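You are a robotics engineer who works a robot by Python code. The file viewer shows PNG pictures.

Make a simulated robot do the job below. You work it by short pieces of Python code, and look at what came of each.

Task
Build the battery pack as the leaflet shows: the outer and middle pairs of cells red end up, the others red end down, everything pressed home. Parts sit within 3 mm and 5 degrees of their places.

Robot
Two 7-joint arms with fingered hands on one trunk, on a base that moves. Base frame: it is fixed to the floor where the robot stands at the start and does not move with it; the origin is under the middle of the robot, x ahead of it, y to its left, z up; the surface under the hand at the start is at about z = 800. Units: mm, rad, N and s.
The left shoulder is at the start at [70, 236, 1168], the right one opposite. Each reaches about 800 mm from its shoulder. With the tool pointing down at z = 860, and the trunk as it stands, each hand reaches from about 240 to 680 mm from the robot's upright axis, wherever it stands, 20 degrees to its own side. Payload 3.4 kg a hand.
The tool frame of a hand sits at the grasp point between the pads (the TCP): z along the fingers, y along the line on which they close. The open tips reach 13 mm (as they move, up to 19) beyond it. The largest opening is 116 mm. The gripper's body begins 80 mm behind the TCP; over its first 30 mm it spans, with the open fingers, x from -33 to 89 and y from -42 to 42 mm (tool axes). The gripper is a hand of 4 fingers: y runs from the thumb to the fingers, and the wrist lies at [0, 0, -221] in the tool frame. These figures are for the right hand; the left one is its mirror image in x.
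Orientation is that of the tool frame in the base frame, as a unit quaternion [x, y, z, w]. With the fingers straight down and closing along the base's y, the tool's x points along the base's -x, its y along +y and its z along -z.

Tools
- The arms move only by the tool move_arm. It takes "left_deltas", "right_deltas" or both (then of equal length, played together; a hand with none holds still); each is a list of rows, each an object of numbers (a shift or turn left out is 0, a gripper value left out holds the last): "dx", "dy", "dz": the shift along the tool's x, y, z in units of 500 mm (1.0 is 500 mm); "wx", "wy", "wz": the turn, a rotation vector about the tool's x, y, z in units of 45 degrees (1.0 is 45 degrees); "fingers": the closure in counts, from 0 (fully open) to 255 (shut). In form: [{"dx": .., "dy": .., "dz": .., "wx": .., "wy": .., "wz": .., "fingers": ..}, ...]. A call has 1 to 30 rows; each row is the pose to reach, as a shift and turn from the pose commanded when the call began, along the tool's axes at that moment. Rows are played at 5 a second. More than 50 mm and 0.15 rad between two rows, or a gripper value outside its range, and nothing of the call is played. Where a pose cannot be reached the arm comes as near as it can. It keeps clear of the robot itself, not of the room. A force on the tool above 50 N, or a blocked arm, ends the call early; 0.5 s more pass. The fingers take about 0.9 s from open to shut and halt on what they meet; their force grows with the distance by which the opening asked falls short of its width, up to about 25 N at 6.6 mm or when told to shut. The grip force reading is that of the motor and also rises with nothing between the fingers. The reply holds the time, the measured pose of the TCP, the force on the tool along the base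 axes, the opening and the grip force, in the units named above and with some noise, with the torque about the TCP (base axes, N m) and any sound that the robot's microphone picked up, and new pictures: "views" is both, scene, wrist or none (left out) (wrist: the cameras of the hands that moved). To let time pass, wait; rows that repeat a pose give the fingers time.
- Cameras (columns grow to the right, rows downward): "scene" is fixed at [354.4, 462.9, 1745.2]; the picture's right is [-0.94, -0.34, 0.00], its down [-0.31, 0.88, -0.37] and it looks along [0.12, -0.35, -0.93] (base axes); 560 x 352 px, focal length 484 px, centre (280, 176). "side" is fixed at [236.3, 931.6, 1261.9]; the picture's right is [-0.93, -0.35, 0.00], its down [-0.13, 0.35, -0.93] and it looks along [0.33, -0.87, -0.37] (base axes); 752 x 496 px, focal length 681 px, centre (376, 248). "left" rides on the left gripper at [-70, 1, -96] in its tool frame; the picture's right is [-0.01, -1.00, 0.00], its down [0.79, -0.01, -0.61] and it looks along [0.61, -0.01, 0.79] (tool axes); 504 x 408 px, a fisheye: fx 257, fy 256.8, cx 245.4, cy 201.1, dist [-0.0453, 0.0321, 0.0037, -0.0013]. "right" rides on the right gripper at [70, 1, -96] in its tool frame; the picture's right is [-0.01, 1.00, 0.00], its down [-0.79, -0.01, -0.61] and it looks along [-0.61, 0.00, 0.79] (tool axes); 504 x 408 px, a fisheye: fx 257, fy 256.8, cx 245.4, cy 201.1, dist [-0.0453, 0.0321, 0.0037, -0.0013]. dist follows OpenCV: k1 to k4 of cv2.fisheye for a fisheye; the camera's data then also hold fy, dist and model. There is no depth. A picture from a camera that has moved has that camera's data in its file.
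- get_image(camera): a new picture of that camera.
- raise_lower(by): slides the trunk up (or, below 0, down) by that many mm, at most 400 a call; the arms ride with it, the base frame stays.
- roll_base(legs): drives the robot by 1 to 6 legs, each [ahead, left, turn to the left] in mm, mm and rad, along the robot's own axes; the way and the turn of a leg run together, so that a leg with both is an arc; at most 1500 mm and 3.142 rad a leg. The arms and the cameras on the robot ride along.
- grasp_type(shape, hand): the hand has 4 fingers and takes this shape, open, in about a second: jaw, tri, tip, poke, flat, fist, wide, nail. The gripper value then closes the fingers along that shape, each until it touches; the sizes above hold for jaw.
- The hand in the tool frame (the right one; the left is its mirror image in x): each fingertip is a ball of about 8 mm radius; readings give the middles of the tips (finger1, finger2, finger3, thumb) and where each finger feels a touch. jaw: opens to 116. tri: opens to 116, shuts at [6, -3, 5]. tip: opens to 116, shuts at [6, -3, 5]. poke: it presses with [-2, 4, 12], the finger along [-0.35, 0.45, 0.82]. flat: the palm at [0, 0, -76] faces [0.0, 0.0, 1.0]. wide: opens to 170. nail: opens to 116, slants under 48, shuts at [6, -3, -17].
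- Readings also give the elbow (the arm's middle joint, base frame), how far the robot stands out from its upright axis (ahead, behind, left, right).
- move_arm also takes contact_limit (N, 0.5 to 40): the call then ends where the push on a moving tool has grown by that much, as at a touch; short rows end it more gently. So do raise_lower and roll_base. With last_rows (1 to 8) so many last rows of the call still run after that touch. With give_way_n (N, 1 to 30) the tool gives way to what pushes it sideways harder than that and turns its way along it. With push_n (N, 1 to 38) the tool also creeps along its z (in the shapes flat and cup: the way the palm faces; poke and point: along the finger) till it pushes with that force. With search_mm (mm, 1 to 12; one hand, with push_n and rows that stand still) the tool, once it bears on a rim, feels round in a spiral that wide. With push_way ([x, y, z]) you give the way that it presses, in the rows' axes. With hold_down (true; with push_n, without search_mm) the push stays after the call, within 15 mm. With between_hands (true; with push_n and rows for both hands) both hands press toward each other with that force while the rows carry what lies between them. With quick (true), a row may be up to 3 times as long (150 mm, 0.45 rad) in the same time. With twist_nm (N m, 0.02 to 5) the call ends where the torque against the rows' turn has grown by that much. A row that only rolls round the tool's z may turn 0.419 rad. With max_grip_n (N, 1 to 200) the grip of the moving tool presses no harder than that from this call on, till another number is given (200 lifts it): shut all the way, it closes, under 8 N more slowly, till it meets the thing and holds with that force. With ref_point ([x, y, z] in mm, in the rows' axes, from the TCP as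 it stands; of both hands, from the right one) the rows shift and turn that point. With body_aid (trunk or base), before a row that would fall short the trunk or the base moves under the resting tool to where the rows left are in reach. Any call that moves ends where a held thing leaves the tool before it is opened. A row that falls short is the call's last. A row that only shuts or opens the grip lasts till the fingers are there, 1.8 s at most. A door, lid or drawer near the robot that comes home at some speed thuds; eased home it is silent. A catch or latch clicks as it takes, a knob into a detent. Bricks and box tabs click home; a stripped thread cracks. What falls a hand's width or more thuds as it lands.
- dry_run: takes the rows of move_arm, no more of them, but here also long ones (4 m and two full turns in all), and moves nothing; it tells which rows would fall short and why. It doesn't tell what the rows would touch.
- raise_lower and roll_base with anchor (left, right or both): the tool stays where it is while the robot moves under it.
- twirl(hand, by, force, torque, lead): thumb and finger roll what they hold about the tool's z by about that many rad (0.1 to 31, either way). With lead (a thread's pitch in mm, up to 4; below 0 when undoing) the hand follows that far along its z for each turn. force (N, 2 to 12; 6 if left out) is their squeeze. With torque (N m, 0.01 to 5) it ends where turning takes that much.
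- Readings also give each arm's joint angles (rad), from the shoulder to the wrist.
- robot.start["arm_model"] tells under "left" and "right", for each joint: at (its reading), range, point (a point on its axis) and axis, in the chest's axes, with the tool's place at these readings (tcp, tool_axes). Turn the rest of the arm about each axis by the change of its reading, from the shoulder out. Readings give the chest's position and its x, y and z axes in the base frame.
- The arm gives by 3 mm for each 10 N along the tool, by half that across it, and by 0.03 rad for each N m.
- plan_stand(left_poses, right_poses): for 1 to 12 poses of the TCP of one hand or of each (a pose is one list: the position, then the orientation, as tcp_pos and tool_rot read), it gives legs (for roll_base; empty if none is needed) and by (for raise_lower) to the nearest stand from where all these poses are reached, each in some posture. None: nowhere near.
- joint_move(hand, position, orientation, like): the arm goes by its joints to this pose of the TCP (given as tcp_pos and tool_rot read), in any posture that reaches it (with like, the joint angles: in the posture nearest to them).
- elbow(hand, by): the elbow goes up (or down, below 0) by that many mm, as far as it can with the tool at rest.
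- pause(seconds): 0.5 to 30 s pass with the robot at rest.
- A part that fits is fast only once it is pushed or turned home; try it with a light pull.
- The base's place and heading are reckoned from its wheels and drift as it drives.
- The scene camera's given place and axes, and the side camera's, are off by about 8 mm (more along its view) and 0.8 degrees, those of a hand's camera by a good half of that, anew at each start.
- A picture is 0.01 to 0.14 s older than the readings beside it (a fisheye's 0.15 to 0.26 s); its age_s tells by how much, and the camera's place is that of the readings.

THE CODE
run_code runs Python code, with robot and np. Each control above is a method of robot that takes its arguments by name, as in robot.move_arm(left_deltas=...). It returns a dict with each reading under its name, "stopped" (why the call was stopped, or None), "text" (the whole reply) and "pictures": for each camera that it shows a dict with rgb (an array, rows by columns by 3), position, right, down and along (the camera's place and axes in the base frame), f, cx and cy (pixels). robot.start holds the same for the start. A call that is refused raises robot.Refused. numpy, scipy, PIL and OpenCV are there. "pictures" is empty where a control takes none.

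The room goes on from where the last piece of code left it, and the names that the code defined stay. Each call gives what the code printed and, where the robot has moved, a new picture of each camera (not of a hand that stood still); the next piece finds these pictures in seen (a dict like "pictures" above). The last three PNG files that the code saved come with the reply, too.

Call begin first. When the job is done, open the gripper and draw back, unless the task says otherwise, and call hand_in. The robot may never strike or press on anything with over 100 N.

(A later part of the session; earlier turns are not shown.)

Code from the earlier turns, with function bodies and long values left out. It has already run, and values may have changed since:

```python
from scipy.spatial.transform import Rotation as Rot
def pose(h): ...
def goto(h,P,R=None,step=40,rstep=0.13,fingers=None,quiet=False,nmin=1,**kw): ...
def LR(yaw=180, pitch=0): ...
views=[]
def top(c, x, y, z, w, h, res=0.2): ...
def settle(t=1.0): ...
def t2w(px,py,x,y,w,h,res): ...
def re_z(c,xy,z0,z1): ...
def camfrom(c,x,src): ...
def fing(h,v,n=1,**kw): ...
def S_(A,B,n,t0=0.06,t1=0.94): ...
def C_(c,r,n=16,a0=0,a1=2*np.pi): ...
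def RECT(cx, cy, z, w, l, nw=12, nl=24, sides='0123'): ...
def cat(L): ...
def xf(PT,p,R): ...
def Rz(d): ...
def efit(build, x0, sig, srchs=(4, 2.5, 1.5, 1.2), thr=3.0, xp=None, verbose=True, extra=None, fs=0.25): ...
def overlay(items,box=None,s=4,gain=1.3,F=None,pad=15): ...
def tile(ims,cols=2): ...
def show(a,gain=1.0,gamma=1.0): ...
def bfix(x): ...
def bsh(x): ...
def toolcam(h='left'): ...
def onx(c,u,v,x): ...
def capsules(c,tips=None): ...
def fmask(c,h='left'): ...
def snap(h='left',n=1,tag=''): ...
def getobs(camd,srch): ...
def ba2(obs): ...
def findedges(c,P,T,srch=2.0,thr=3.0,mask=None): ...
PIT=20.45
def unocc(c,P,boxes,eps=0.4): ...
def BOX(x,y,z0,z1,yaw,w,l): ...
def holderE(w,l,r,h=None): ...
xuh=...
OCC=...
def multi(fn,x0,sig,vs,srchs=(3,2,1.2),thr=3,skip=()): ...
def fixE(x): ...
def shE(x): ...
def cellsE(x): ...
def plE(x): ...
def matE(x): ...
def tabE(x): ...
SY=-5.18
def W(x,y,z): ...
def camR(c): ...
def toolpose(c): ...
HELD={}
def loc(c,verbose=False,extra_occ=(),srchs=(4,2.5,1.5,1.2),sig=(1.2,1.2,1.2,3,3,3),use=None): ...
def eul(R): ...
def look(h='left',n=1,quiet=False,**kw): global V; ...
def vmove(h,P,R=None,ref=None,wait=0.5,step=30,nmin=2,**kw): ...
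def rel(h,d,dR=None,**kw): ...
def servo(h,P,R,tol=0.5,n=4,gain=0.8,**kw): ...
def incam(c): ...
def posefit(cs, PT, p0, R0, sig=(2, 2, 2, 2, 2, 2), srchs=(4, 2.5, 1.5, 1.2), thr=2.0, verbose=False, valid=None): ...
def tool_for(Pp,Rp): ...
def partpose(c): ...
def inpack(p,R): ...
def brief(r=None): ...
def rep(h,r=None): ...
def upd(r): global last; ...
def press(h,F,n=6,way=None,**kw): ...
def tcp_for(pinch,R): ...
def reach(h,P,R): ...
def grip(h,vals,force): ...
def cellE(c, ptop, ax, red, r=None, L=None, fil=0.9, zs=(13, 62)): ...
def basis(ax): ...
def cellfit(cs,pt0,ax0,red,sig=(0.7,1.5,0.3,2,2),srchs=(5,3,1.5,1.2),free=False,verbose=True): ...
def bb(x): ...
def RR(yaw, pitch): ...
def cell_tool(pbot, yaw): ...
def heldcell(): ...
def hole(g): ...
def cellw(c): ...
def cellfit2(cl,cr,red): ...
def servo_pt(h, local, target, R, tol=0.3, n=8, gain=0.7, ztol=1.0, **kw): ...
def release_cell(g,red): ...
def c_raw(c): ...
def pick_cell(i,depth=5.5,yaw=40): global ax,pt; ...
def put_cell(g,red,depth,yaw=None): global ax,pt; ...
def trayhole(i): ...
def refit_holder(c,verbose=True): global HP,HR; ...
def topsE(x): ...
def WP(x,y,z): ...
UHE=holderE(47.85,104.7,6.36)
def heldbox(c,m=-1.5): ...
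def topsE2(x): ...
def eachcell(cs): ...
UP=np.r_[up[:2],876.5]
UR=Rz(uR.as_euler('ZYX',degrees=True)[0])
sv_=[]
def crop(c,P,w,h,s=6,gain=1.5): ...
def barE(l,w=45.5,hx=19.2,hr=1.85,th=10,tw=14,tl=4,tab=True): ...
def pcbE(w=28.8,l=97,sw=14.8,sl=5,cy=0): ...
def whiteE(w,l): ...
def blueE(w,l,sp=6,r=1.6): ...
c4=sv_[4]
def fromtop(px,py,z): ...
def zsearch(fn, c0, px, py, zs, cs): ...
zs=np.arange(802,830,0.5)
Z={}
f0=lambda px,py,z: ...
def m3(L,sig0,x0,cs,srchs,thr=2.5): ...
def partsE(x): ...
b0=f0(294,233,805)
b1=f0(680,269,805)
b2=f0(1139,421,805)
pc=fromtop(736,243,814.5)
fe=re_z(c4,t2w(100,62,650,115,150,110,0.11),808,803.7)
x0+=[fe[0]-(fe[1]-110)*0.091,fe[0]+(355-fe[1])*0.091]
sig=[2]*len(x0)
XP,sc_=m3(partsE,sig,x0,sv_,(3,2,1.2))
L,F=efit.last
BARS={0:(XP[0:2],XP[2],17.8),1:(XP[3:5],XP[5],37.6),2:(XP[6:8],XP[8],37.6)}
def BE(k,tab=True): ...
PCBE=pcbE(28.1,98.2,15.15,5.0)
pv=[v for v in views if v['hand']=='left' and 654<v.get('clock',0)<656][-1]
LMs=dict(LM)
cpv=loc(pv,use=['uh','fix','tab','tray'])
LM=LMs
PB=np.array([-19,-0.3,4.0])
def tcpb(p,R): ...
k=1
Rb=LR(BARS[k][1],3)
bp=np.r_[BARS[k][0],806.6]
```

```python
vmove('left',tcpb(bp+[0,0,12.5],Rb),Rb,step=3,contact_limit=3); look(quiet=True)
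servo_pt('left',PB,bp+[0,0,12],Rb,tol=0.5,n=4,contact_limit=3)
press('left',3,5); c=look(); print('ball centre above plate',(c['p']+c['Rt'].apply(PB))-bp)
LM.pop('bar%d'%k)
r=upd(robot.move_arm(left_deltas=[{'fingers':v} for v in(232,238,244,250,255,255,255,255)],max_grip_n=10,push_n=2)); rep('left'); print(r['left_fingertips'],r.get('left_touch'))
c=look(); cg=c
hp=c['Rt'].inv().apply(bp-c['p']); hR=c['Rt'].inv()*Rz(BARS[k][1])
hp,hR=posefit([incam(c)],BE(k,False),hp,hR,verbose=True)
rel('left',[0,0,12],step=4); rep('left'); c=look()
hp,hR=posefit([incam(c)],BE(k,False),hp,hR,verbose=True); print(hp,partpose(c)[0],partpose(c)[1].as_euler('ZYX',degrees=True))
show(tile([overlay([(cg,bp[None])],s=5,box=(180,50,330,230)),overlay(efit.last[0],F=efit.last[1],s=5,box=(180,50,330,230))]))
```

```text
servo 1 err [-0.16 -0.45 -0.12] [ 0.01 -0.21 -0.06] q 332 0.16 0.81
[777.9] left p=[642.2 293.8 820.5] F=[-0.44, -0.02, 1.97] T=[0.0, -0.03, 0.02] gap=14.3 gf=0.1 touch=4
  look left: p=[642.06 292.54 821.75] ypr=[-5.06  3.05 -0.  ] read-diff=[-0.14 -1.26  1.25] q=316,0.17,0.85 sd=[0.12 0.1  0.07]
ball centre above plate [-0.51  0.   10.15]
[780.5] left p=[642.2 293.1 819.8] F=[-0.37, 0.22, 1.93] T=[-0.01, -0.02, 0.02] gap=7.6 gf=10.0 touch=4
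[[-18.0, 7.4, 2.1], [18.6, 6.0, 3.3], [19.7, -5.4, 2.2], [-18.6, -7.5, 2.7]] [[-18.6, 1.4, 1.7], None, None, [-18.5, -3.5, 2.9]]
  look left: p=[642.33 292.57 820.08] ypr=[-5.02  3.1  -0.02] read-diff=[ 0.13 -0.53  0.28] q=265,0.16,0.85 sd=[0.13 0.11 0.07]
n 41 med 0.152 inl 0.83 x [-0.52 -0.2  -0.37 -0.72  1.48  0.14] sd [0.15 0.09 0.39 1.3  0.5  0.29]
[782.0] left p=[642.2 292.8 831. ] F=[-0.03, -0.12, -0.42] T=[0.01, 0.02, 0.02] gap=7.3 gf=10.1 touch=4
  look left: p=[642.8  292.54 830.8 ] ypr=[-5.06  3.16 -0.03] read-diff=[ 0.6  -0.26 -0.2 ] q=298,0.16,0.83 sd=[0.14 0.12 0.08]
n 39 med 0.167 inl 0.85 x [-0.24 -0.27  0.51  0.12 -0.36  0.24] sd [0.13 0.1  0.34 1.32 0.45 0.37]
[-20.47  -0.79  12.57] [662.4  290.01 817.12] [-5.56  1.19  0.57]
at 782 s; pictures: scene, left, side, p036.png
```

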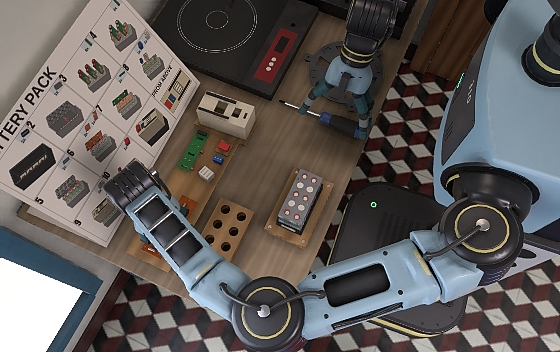

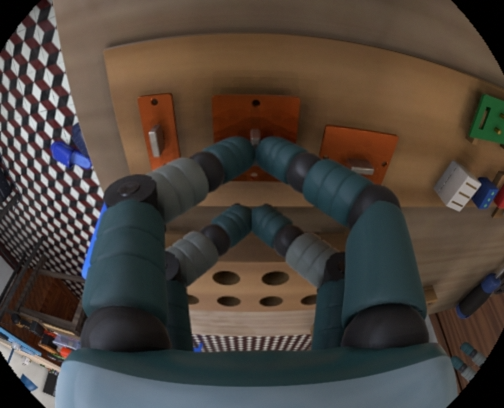

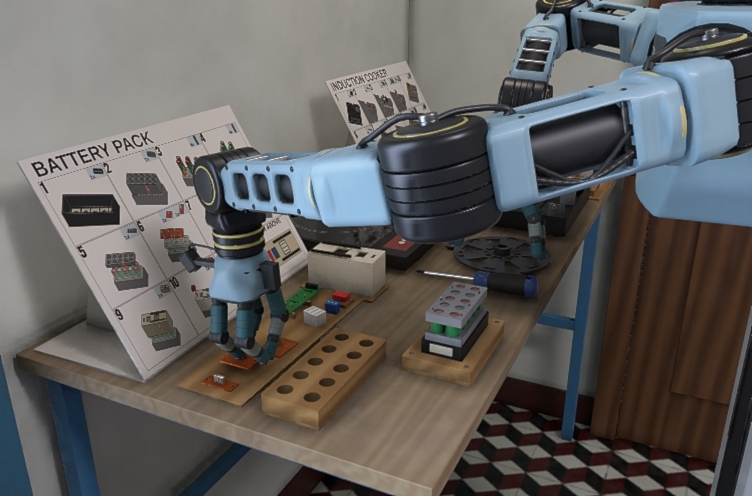

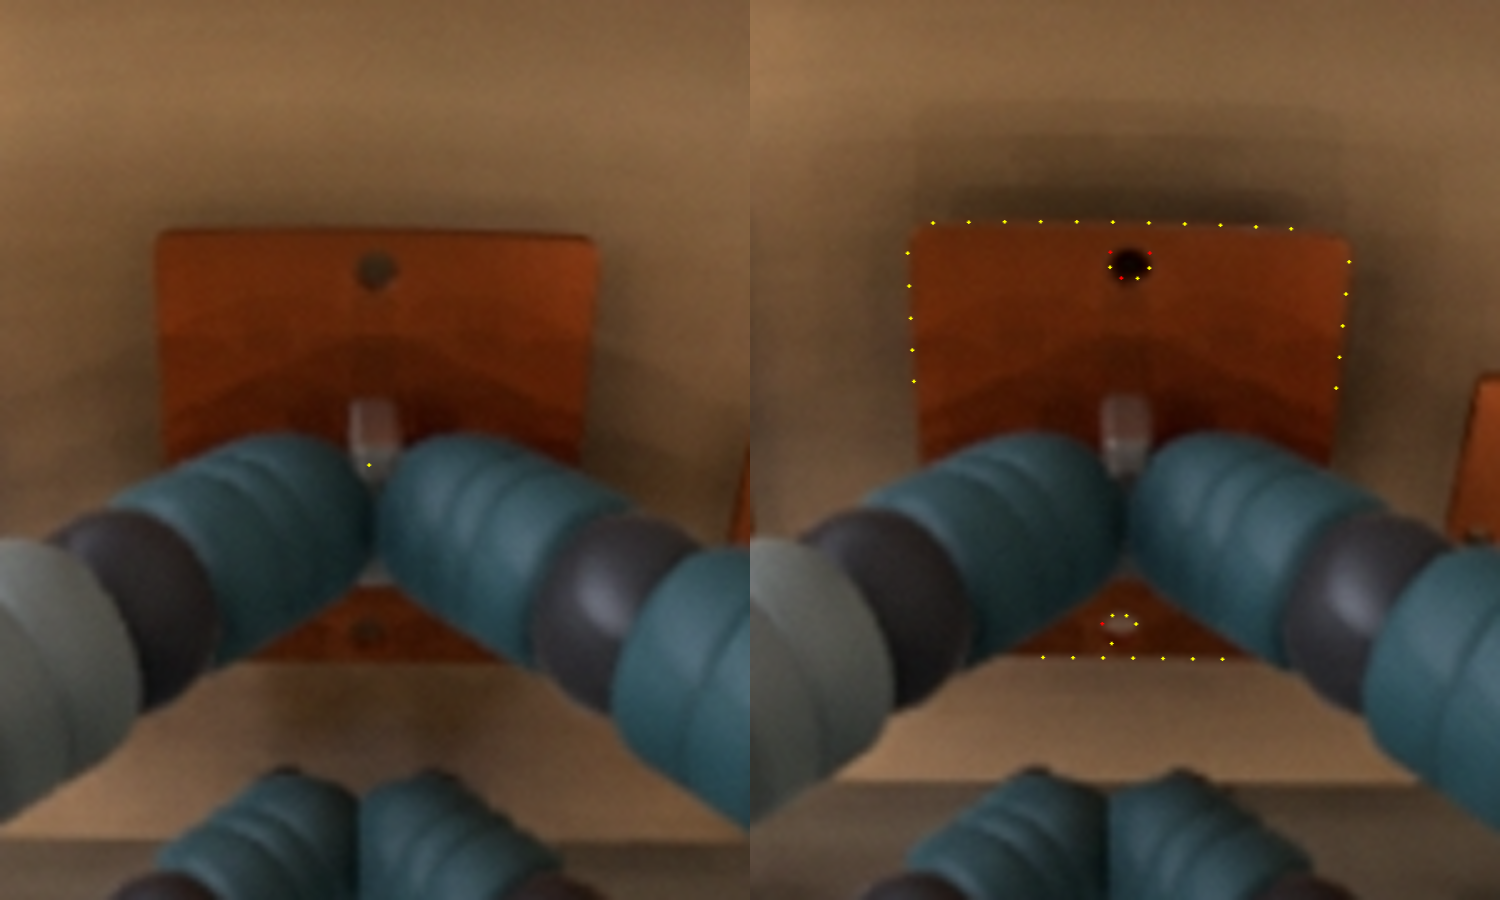

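```python
def BEh(k,t=2.0,w=45.0,dl=0.2,hr=1.9,hx=19.0):
    l=BARS[k][2]+dl
    L=[RECT(0,0,-t+0.4,w,l,14,14 if l>25 else 8,'0'),RECT(0,0,-0.2,w,l,24,14 if l>25 else 8,'123')]
    for s in(-1,1):
        L+=[C_((s*hx,0,0),hr,6,-1.3,1.3),C_((s*hx,0,-t),hr,6,np.pi-1.2,np.pi+1.2)]
    return cat(L)
cs=[]
for i in range(2):
    settle(1.5); cs.append(incam(snap(n=2)))
for cc in cs:
    def b(x): return [(cc,*xf(BEh(k,x[6],45,x[7],x[8]),hp+x[:3],Rot.from_rotvec(np.radians(x[3:6]))*hR))]
    x=efit(b,[0,0,0,0,0,0,2,0.2,1.9],[1,1,1,1,2,1,0.7,0.3,.2],(2,1.5,1.2),1.5)
show(overlay(efit.last[0],F=efit.last[1],s=9,box=(200,80,310,200),gain=2))
```

```text
n 62 med 0.097 inl 0.90 x [ 0.59 -0.08  0.33  0.26 -1.35 -0.24  2.25  0.11  1.78] sd [0.21 0.06 0.53 0.7  0.63 0.19 0.31 0.23 0.09]
n 62 med 0.096 inl 0.92 x [ 0.56 -0.05  0.26  0.16 -1.42 -0.18  2.26  0.13  1.79] sd [0.21 0.06 0.53 0.71 0.63 0.19 0.31 0.23 0.09]
at 785 s; pictures: scene, side, p037.png
```

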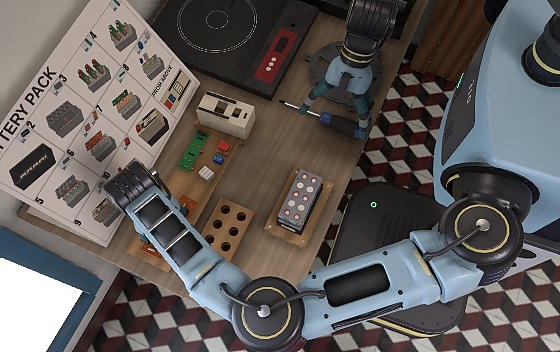

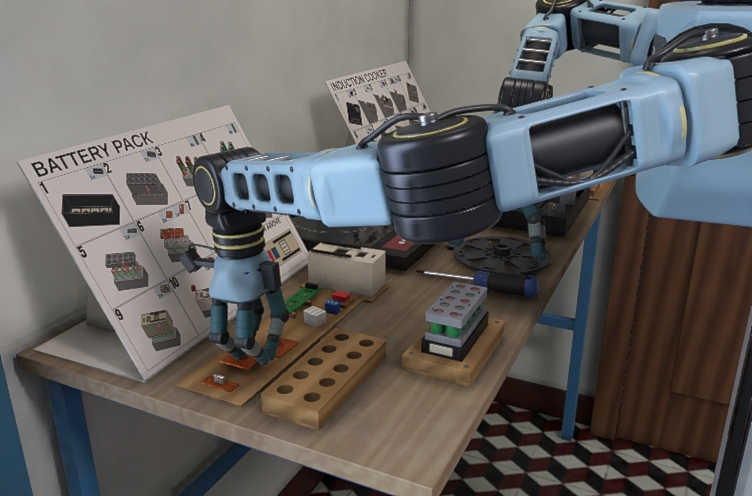

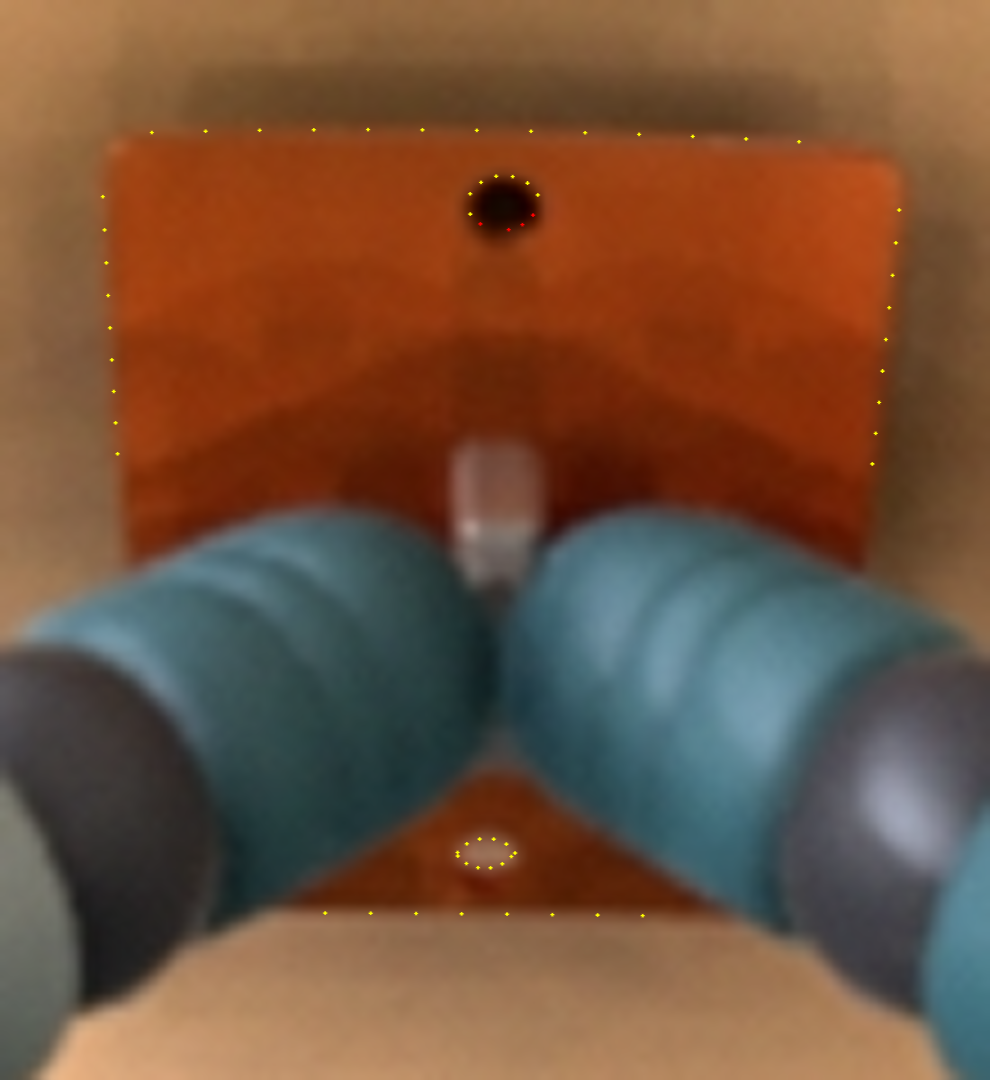

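```python
hp=hp+x[:3];hR=Rot.from_rotvec(np.radians(x[3:6]))*hR
def holdbar(k): HELD['left']=(hp+hR.apply([0,0,-1]),hR,np.array([22.5,BARS[k][2]/2,1.6]))
def refit_bar(c,k,verbose=False,sig=(.7,.7,.3,1,1.5,1.5),srchs=(2.5,1.5,1.2)):
    global hp,hR
    hp,hR=posefit([incam(c)],BEh(k,2.1,hr=1.8),hp,hR,sig=sig,srchs=srchs,thr=1.5,verbose=verbose); holdbar(k)
holdbar(k)
def U(x,y,z): return UP+UR.apply([x,y,z])
def refit_uh(c,quiet=False):
    global UP,UR
    c2=loc(c_raw(c),use=[n for n in LM if n[:3] in('fix','tab','tra','mat')])
    occ=[b for n,b in OCC.items() if n[:2]=='pb']+([heldbox(c2)] if 'left' in HELD else [])
    ok=unocc(c2,xf(UHE,UP,UR)[0],occ,-0.8)
    p,R=posefit([c2],UHE,UP,UR,sig=(1,1,0.1,0.05,0.05,0.6),srchs=(2.5,1.2),valid=[ok])
    if not quiet: print('  top holder',inpack(p,R),'q %d %.2f %.2f'%efit.q)
    if efit.q[2]>0.6 and efit.q[0]>20:
        UP=np.r_[p[:2],876.5];UR=Rz(R.as_euler('ZYX',degrees=True)[0]);LM['uh']=xf(UHE,UP,UR)
p,R=pose('left'); goto('left',[p[0]-20,p[1],925],R,step=20,quiet=True)
P_,R_=tool_for(U(0,10.225,32),UR); goto('left',P_,R_,step=25); settle(0.5); c=look(); refit_bar(c,k,True); refit_uh(c); c=look()
P_,R_=tool_for(U(0,10.225,12),UR); vmove('left',P_,R_,step=6,contact_limit=2); c=look(); refit_bar(c,k,True)
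def inU(p,R): return UR.inv().apply(p-UP),(UR.inv()*R).as_euler('ZYX',degrees=True)
print(inU(*partpose(c)))
PEG=cat([C_((s*19,y*PIT,4.5),1.5,10) for s in(-1,1) for y in(2,.5,-1.5)])
show(overlay(c['fit'][0]+[(c,*xf(PEG,UP,UR))],s=6,box=(140,40,380,220),gain=1.8))
```

```text
[789.3] left p=[400.5 166.3 926.7] F=[0.1, -0.5, -0.9] T=[-0.01, 0.02, -0.01] gap=7.3 gf=9.5 touch=4
  look left: p=[400.22 167.44 927.1 ] ypr=[-4.74  3.74 -0.69] read-diff=[-0.08  1.04  0.7 ] q=198,0.13,0.89 sd=[0.22 0.17 0.13]
n 64 med 0.139 inl 0.77 x [-0.07 -0.38 -0.03  0.18 -0.39 -0.2 ] sd [0.09 0.07 0.19 0.73 0.31 0.21]
  top holder (array([  0.59,  -1.37, 876.52]), array([-0.,  0.,  0.])) q 96 0.10 0.97
  look left: p=[400.04 167.12 927.24] ypr=[-4.76  3.68 -0.62] read-diff=[-0.26  0.72  0.84] q=199,0.11,0.87 sd=[0.2  0.17 0.13]
  look left: p=[400.83 166.18 901.66] ypr=[-5.09  3.68 -0.19] read-diff=[-0.17 -0.62  0.26] q=168,0.12,0.89 sd=[0.17 0.14 0.11]
n 64 med 0.199 inl 0.78 x [ 0.23  0.   -0.05  0.26 -0.81 -0.03] sd [0.1  0.07 0.19 0.77 0.33 0.22]
(array([-0.12,  9.7 , 11.17]), array([ 0.04, -0.92, -0.16]))
at 792 s; pictures: scene, left, side, p038.png
```

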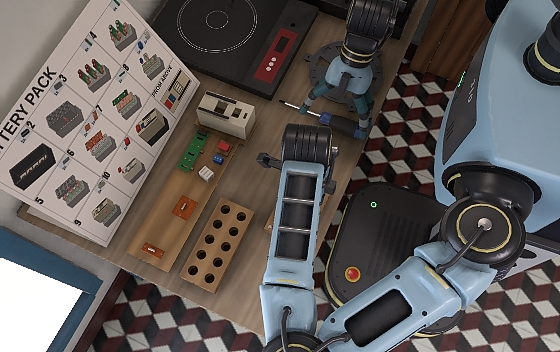

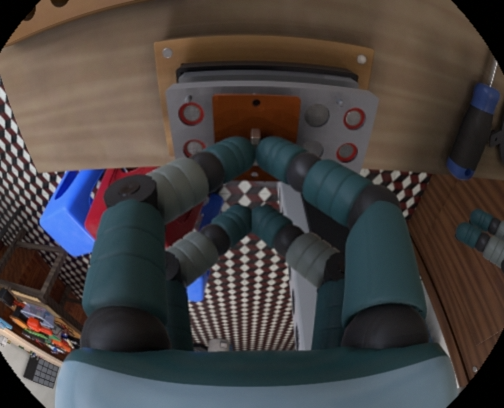

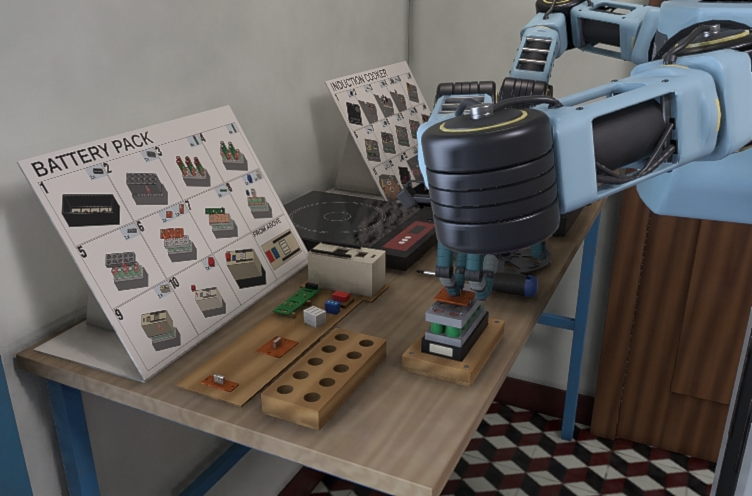

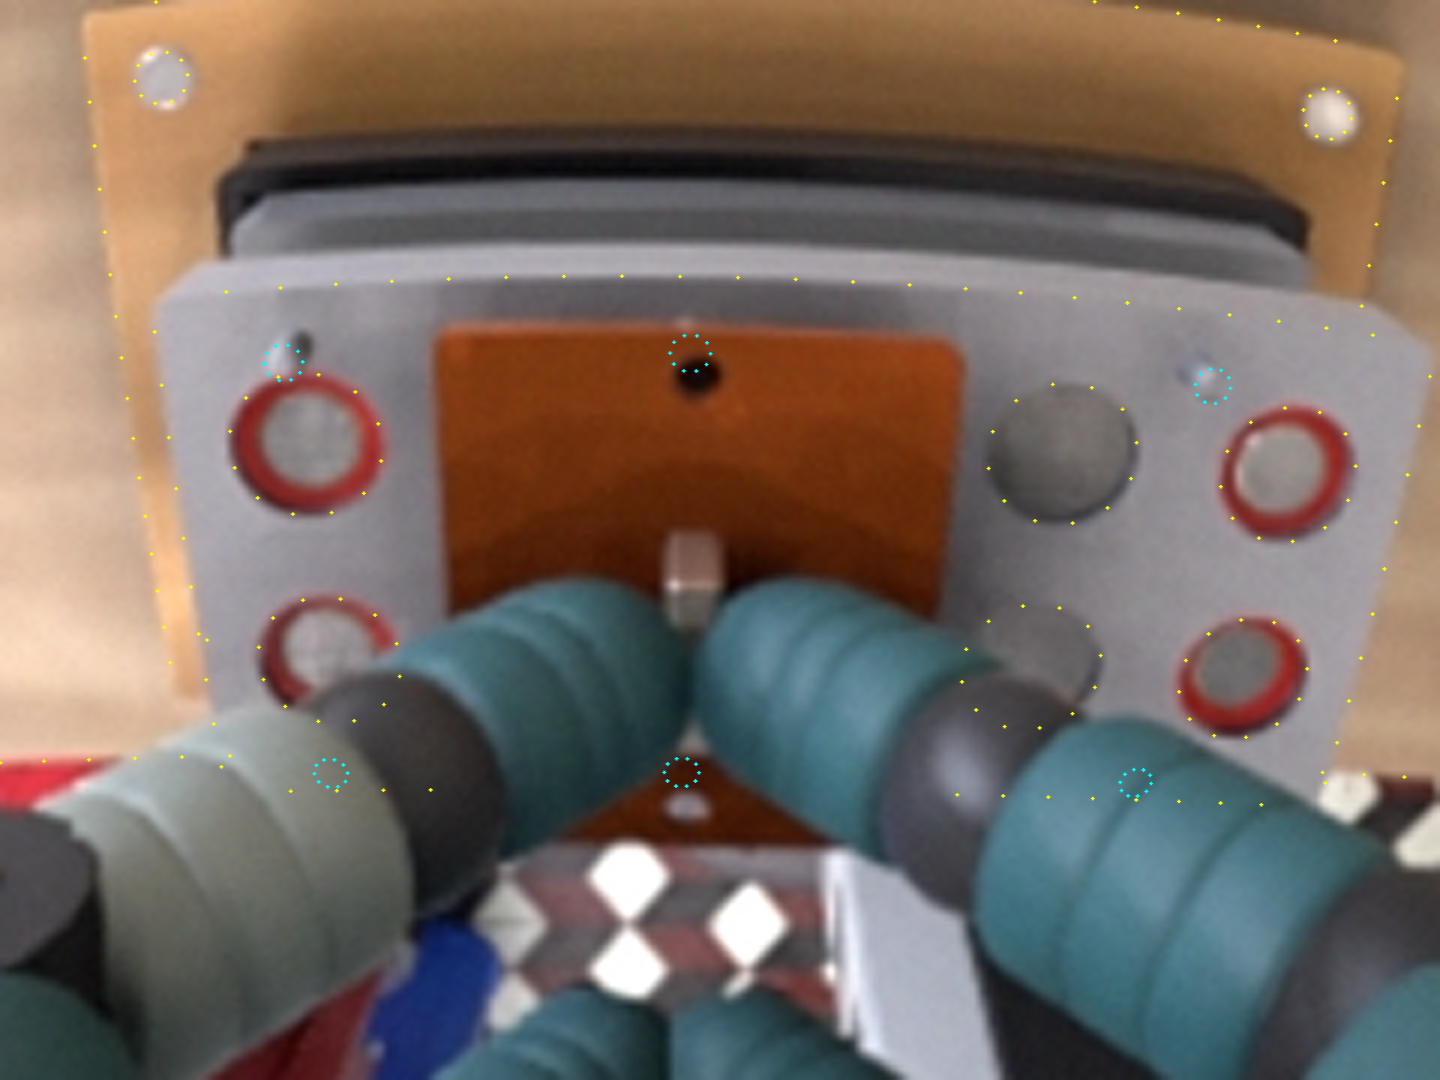

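```python
def lower_bar(k,yy):
    P_,R_=tool_for(U(0,yy,7.3),UR)
    servo_pt('left',hp,U(0,yy,7.2),R_,tol=0.3,n=10,ztol=0.8,gain=0.65)
    refit_bar(V,k); print('  before',inU(*partpose(V)))
    r=rel('left',[0,0,-6.5],step=0.7,contact_limit=2.5); rep('left'); c=look(quiet=True)
    refit_bar(c,k,sig=(1,1,.5,3,4,2),srchs=(4,2.5,1.2)); print('  after',inU(*partpose(c)),'q %d %.2f %.2f'%efit.q)
    show(overlay([(c,*xf(BEh(k),*partpose(c))),(c,*xf(PEG,UP+[0,0,-0.7],UR))],s=8,box=(180,70,340,200),gain=1.8))
lower_bar(k,10.225)
```

```text
servo 2 err [-0.13 -0.16  0.3 ] [-0.17  0.25  0.  ] q 162 0.20 0.75
  before (array([ 0.23, 10.54,  6.77]), array([ 0.31, -0.74, -0.02]))
   SOUND at 797.1
   >> heard: snap | stopped in row 10 (left hand): the force on the tool changed by as much as was asked; the commanded pose now lies on the row's line, as far along as the tool got
[797.1] left p=[400.2 166.4 893.2] F=[-0.5, 0.7, 1.9] T=[-0.01, -0.03, 0.05] gap=6.0 gf=10.4 touch=4
   >> heard: snap | stopped in row 10 (left hand): the force on the tool changed by as much as was asked; the commanded pose now lies on the row's line, as far along as the tool got
[797.6] left p=[400.2 166.4 893.2] F=[-0.16, 0.11, 1.64] T=[-0.01, -0.03, 0.01] gap=6.1 gf=9.4 touch=4
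  after (array([-0.04,  9.96,  2.68]), array([ 1.16, -1.91, -0.86])) q 58 0.22 0.69
at 798 s; pictures: scene, left, side, p039.png
```

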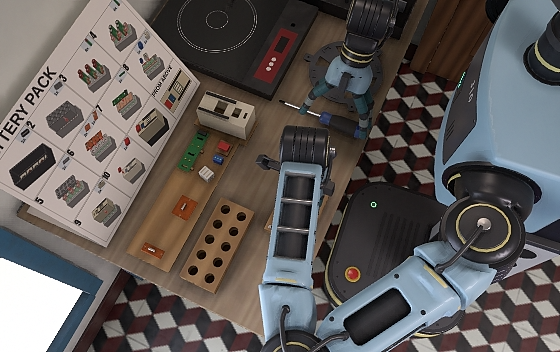

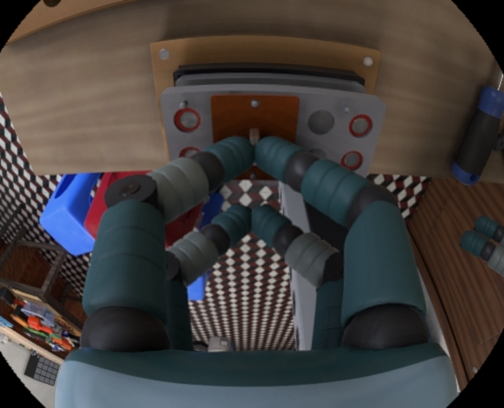

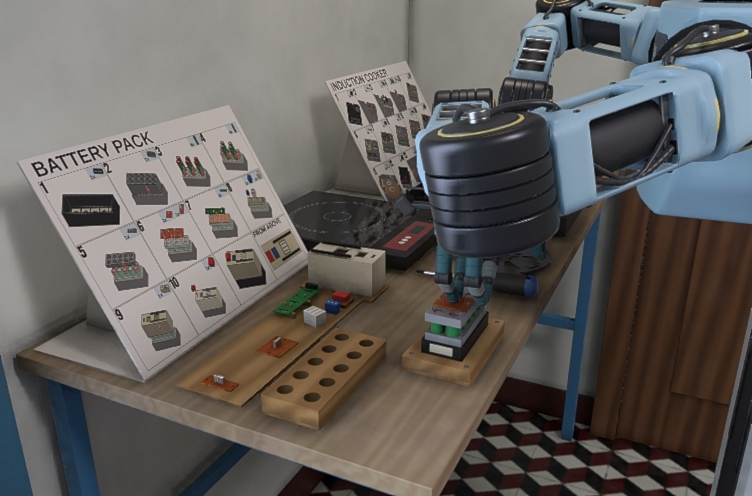

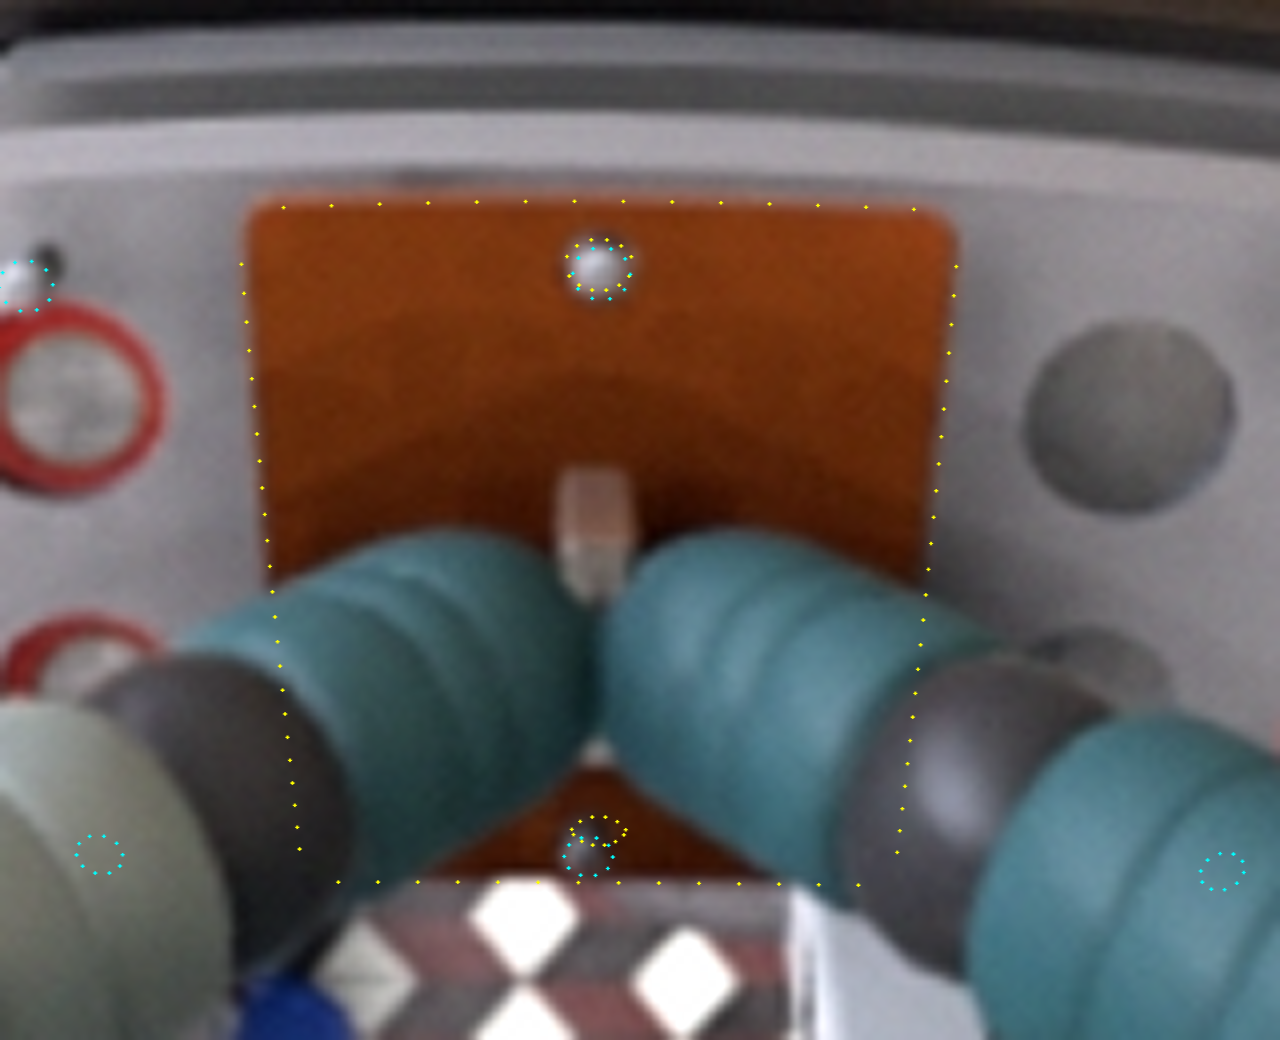

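```python
def finish_bar(k,yy):
    upd(robot.move_arm(left_deltas=[{'fingers':v} for v in(240,233,233,233)])); HELD.pop('left')
    press('left',14,8)
    rel('left',[0,0,12],step=4,wait=0); rel('left',[0,0,22],step=11); fing('left',170,3)
    OCC['pb%d'%k]=BOX(*U(0,yy,0)[:2],876,878.8,SY,45,BARS[k][2])
    c=look(quiet=True); refit_uh(c); c=look(quiet=True)
    l=BARS[k][2]+0.2
    PT=cat([RECT(0,0,-1.6,45,l,14,14,'0'),RECT(0,0,-0.2,45,l,24,14,'123'),RECT(0,0,9.7,13.3,3.5,8,2)])
    p,R=posefit([c],PT,U(0,yy,2.2),UR,sig=(1,1,1,2,2,2),srchs=(2.5,1.2),thr=1.5); print('  bar',k,inU(p,R),'q %d %.2f %.2f'%efit.q)
    show(overlay(efit.last[0],F=efit.last[1],s=6,box=(140,40,380,190),gain=1.6))
finish_bar(1,10.225)
```

```text
[800.9] left p=[401.1 166.6 892. ] F=[-0.59, 0.29, 13.01] T=[-0.05, -0.31, -0.01] gap=9.0 gf=0.1 touch=4
  top holder (array([  1.04,  -1.54, 876.52]), array([-0.07,  0.  , -0.  ])) q 87 0.14 0.97
  bar 1 (array([ 0.05, 10.25,  3.  ]), array([-0.04, -1.55, -0.61])) q 96 0.15 0.89
at 805 s; pictures: scene, left, side, p040.png
```

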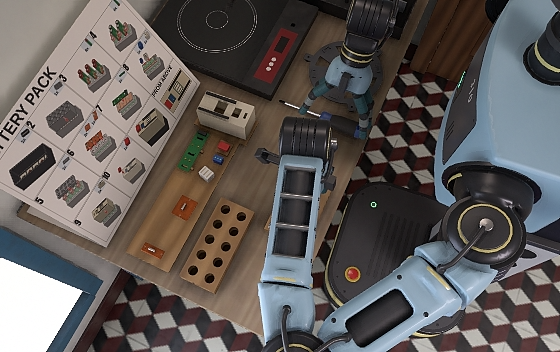

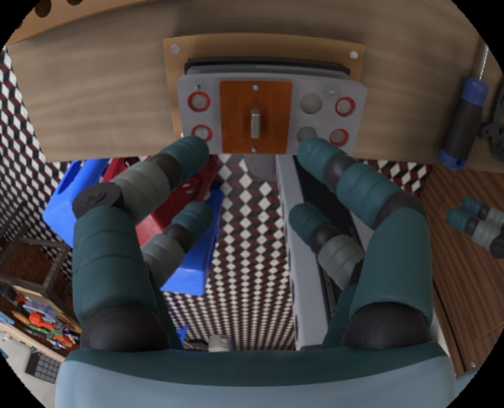

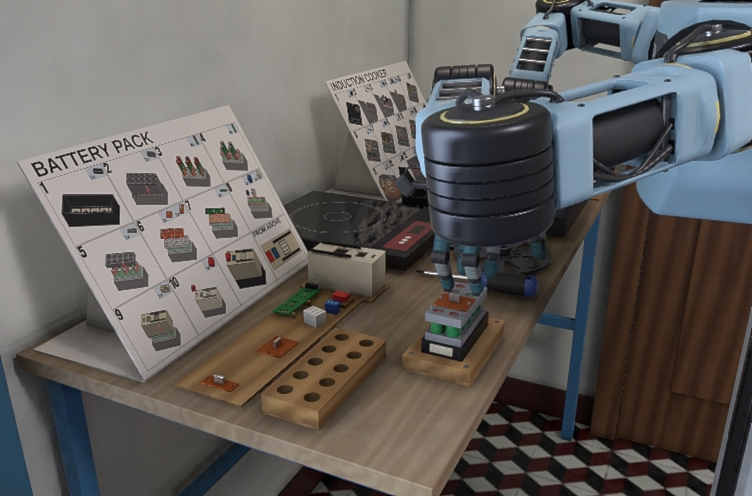

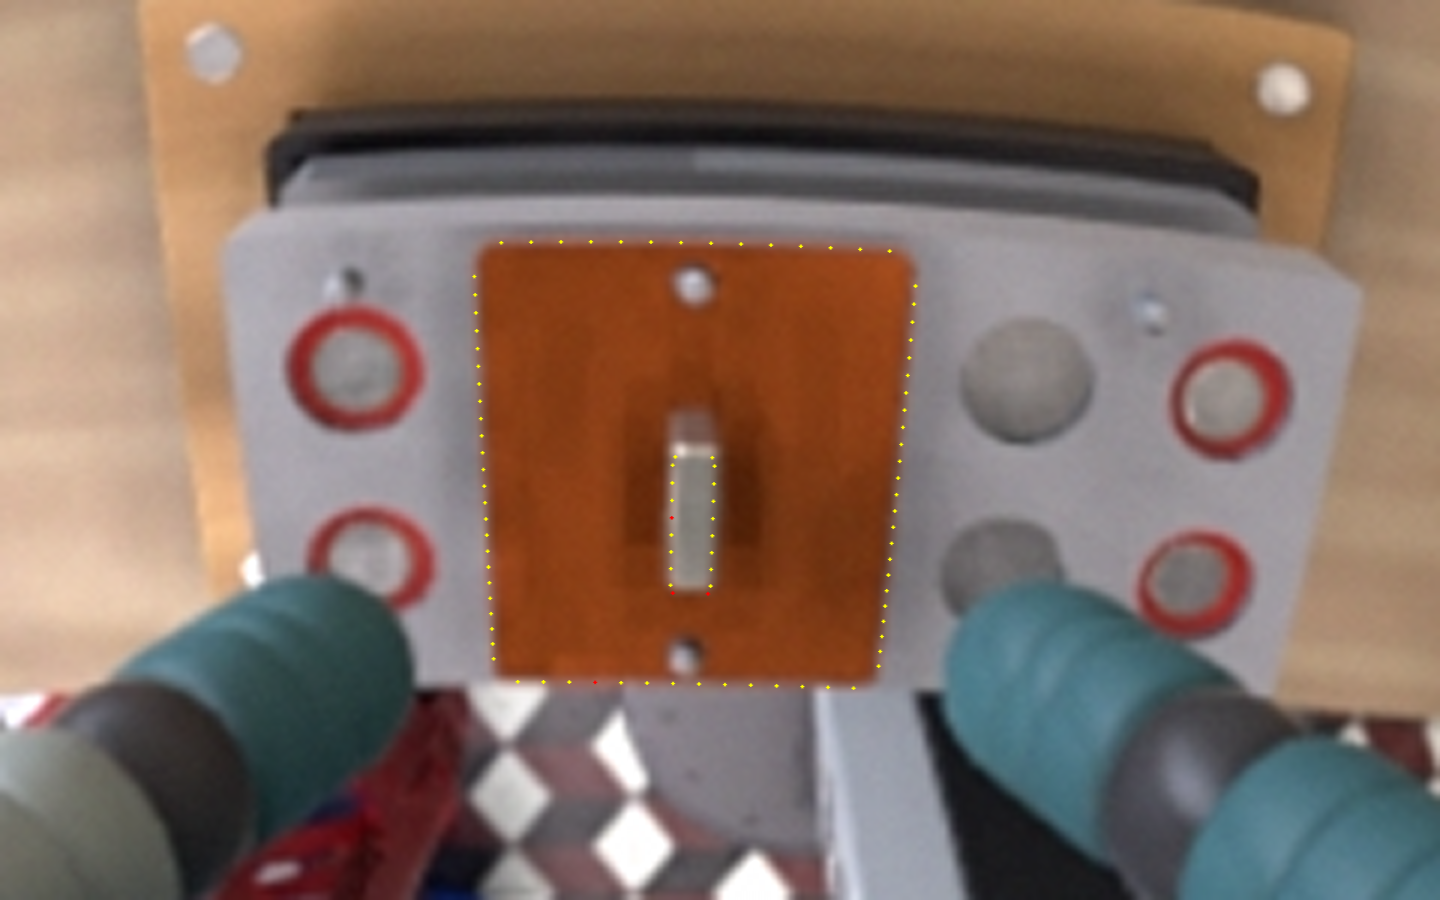

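```python
def pick_bar(k):
    global hp,hR
    Rb=LR(BARS[k][1],3); bp=np.r_[BARS[k][0],806.6]
    p,R=pose('left'); goto('left',[p[0],p[1],max(p[2],925)],R,quiet=True)
    t=tcpb(bp+[0,0,60],Rb)
    goto('left',[t[0]-40,t[1],920],Rb,fingers=226,quiet=True); goto('left',t,Rb,quiet=True); settle(.5); look(quiet=True)
    vmove('left',tcpb(bp+[0,0,24],Rb),Rb,step=10); look(quiet=True)
    e=servo_pt('left',PB,bp+[0,0,21],Rb,tol=0.9,n=4); assert np.linalg.norm(e)<2.5 and V['q'][2]>0.65
    r=vmove('left',tcpb(bp+[0,0,12.5],Rb),Rb,step=3,contact_limit=3); look(quiet=True)
    servo_pt('left',PB,bp+[0,0,12],Rb,tol=0.5,n=4,contact_limit=3)
    press('left',3,5); c=look(quiet=True); print('  ball centre above plate',(c['p']+c['Rt'].apply(PB))-bp)
    LM.pop('bar%d'%k)
    r=upd(robot.move_arm(left_deltas=[{'fingers':v} for v in(232,238,244,250,255,255,255,255)],max_grip_n=10,push_n=2)); rep('left'); print(r['left_fingertips'])
    c=look(quiet=True)
    hp=c['Rt'].inv().apply(bp-c['p']); hR=c['Rt'].inv()*Rz(BARS[k][1])
    refit_bar(c,k,sig=(1,1,.3,1,1,2),srchs=(4,2.5,1.2))
    rel('left',[0,0,12],step=4); c=look(quiet=True); refit_bar(c,k,True,srchs=(4,2.5,1.2))
    print('  held',hp,partpose(c)[0],partpose(c)[1].as_euler('ZYX',degrees=True))
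    show(overlay(efit.last[0],F=efit.last[1],s=6,box=(180,70,330,210),gain=1.6))
    assert efit.q[2]>0.6 and partpose(c)[0][2]>813
def carry_bar(k,yy):
    p,R=pose('left'); goto('left',[p[0]-20,p[1],925],R,step=20,quiet=True)
    P_,R_=tool_for(U(0,yy,34),UR); goto('left',P_,R_,step=25,rstep=0.1,quiet=True); settle(0.5); c=look(quiet=True); refit_bar(c,k,True); refit_uh(c); c=look(quiet=True)
    assert efit.q[2]>0.6
    P_,R_=tool_for(U(0,yy,22),UR); vmove('left',P_,R_,step=6,contact_limit=2); c=look(quiet=True)
    P_,R_=tool_for(U(0,yy,12),UR); vmove('left',P_,R_,step=4,contact_limit=2); c=look(); refit_bar(c,k,True)
    print(inU(*partpose(c)))
pick_bar(2); carry_bar(2,-30.675)
```

```text
servo 1 err [ 0.61  0.24 -0.18] [0.01 0.18 0.05] q 396 0.16 0.79
  servo 4 err [ 0.37 -0.33 -0.77] [ 0.01 -0.04  0.07] q 363 0.17 0.75
[820.4] left p=[638.7 217.4 822.4] F=[0.09, -0.41, 0.64] T=[0.09, 0.01, -0.01] gap=13.5 gf=0.1 touch=4
  ball centre above plate [-0.19  0.12 10.1 ]
[823.2] left p=[639.  217.3 819.3] F=[-0.12, -0.04, 1.53] T=[0.07, 0.0, 0.01] gap=6.6 gf=10.2 touch=4
[[-18.7, 7.1, 3.6], [19.2, 6.9, 1.9], [19.0, -5.8, 2.1], [-19.4, -8.6, 2.9]]
n 56 med 0.299 inl 0.57 x [ 0.16 -0.02  0.35 -0.29  0.23 -0.64] sd [0.11 0.1  0.23 0.84 0.39 0.34]
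  held [-19.6   -0.48  12.55] [642.38 234.76 818.46] [82.94  0.04  0.02]
Traceback (most recent call last):
  File "code65", line 29, in <module>
    pick_bar(2); carry_bar(2,-30.675)
    ~~~~~~~~^^^
  File "code65", line 21, in pick_bar
    assert efit.q[2]>0.6 and partpose(c)[0][2]>813
           ^^^^^^^^^^^^^^^^^^^^^^^^^^^^^^^^^^^^^^^
AssertionError
at 825 s; pictures: scene, left, side, p041.png
```

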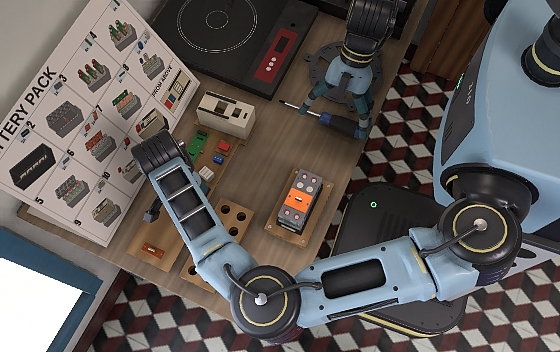

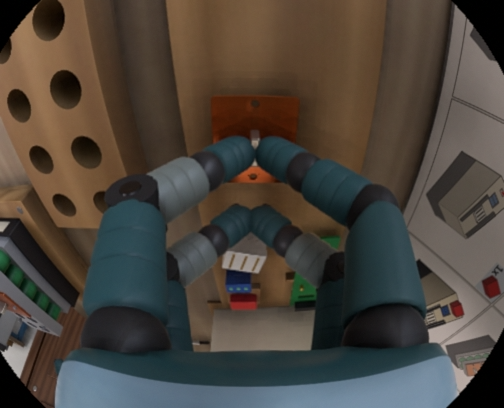

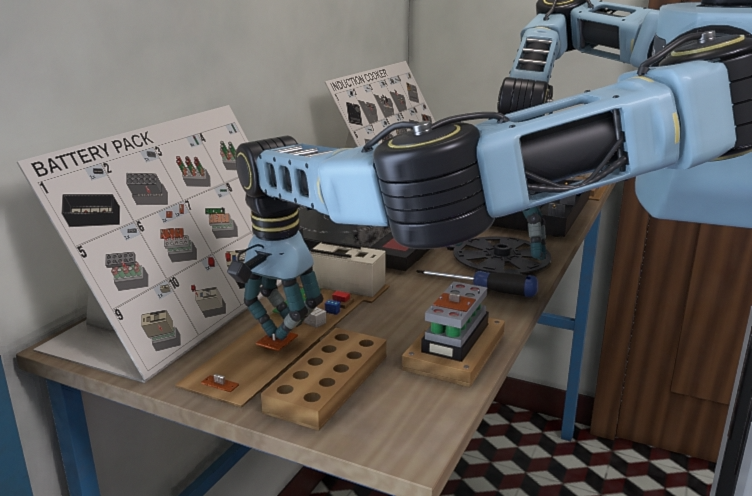

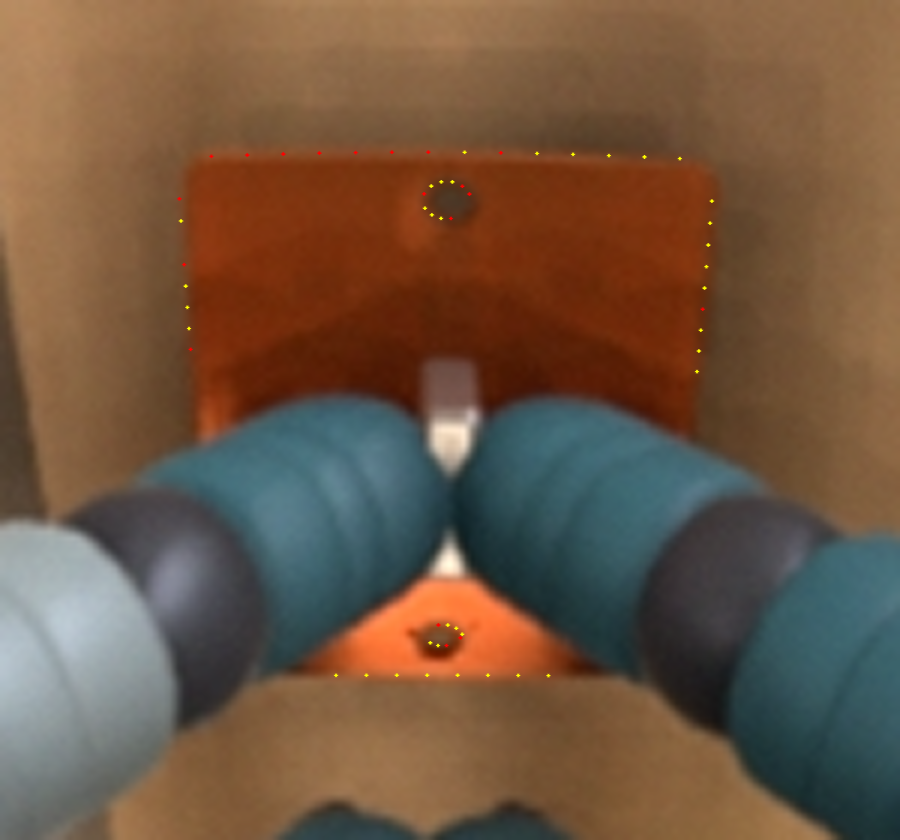

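```python
def carry_bar(k,yy):
    p,R=pose('left'); goto('left',[p[0]-20,p[1],925],R,step=20,quiet=True)
    P_,R_=tool_for(U(0,yy,34),UR); goto('left',P_,R_,step=25,rstep=0.1,quiet=True); settle(0.5); c=look(quiet=True); refit_bar(c,k,True); refit_uh(c); c=look(quiet=True)
    P_,R_=tool_for(U(0,yy,22),UR); vmove('left',P_,R_,step=6,contact_limit=2); c=look(quiet=True)
    P_,R_=tool_for(U(0,yy,12),UR); vmove('left',P_,R_,step=4,contact_limit=2); c=look(n=2); refit_bar(c,k,True)
    print(inU(*partpose(c)))
    show(overlay([(c,*xf(BEh(k),*partpose(c))),(c,*xf(PEG,UP+[0,0,-0.7],UR))],s=8,box=(180,70,340,200),gain=1.8))
carry_bar(2,-30.675)
```

```text
n 63 med 0.154 inl 0.84 x [-0.18 -0.14 -0.36  0.08  0.16  0.79] sd [0.09 0.07 0.21 0.78 0.34 0.2 ]
  top holder (array([  1.02,  -1.16, 876.52]), array([-0.11,  0.  ,  0.01])) q 61 0.11 1.00
  look left: p=[396.77 125.97 901.49] ypr=[-5.12  2.81 -0.01] read-diff=[ 0.27  0.37 -0.01] q=151,0.10,0.85 sd=[0.21 0.14 0.12]
n 57 med 0.118 inl 0.79 x [-0.02 -0.05 -0.1   0.02 -0.12  0.13] sd [0.1  0.07 0.25 0.76 0.39 0.2 ]
(array([ -0.63, -30.35,  11.95]), array([-0.24, -0.16, -0.15]))
at 834 s; pictures: scene, left, side, p042.png
```

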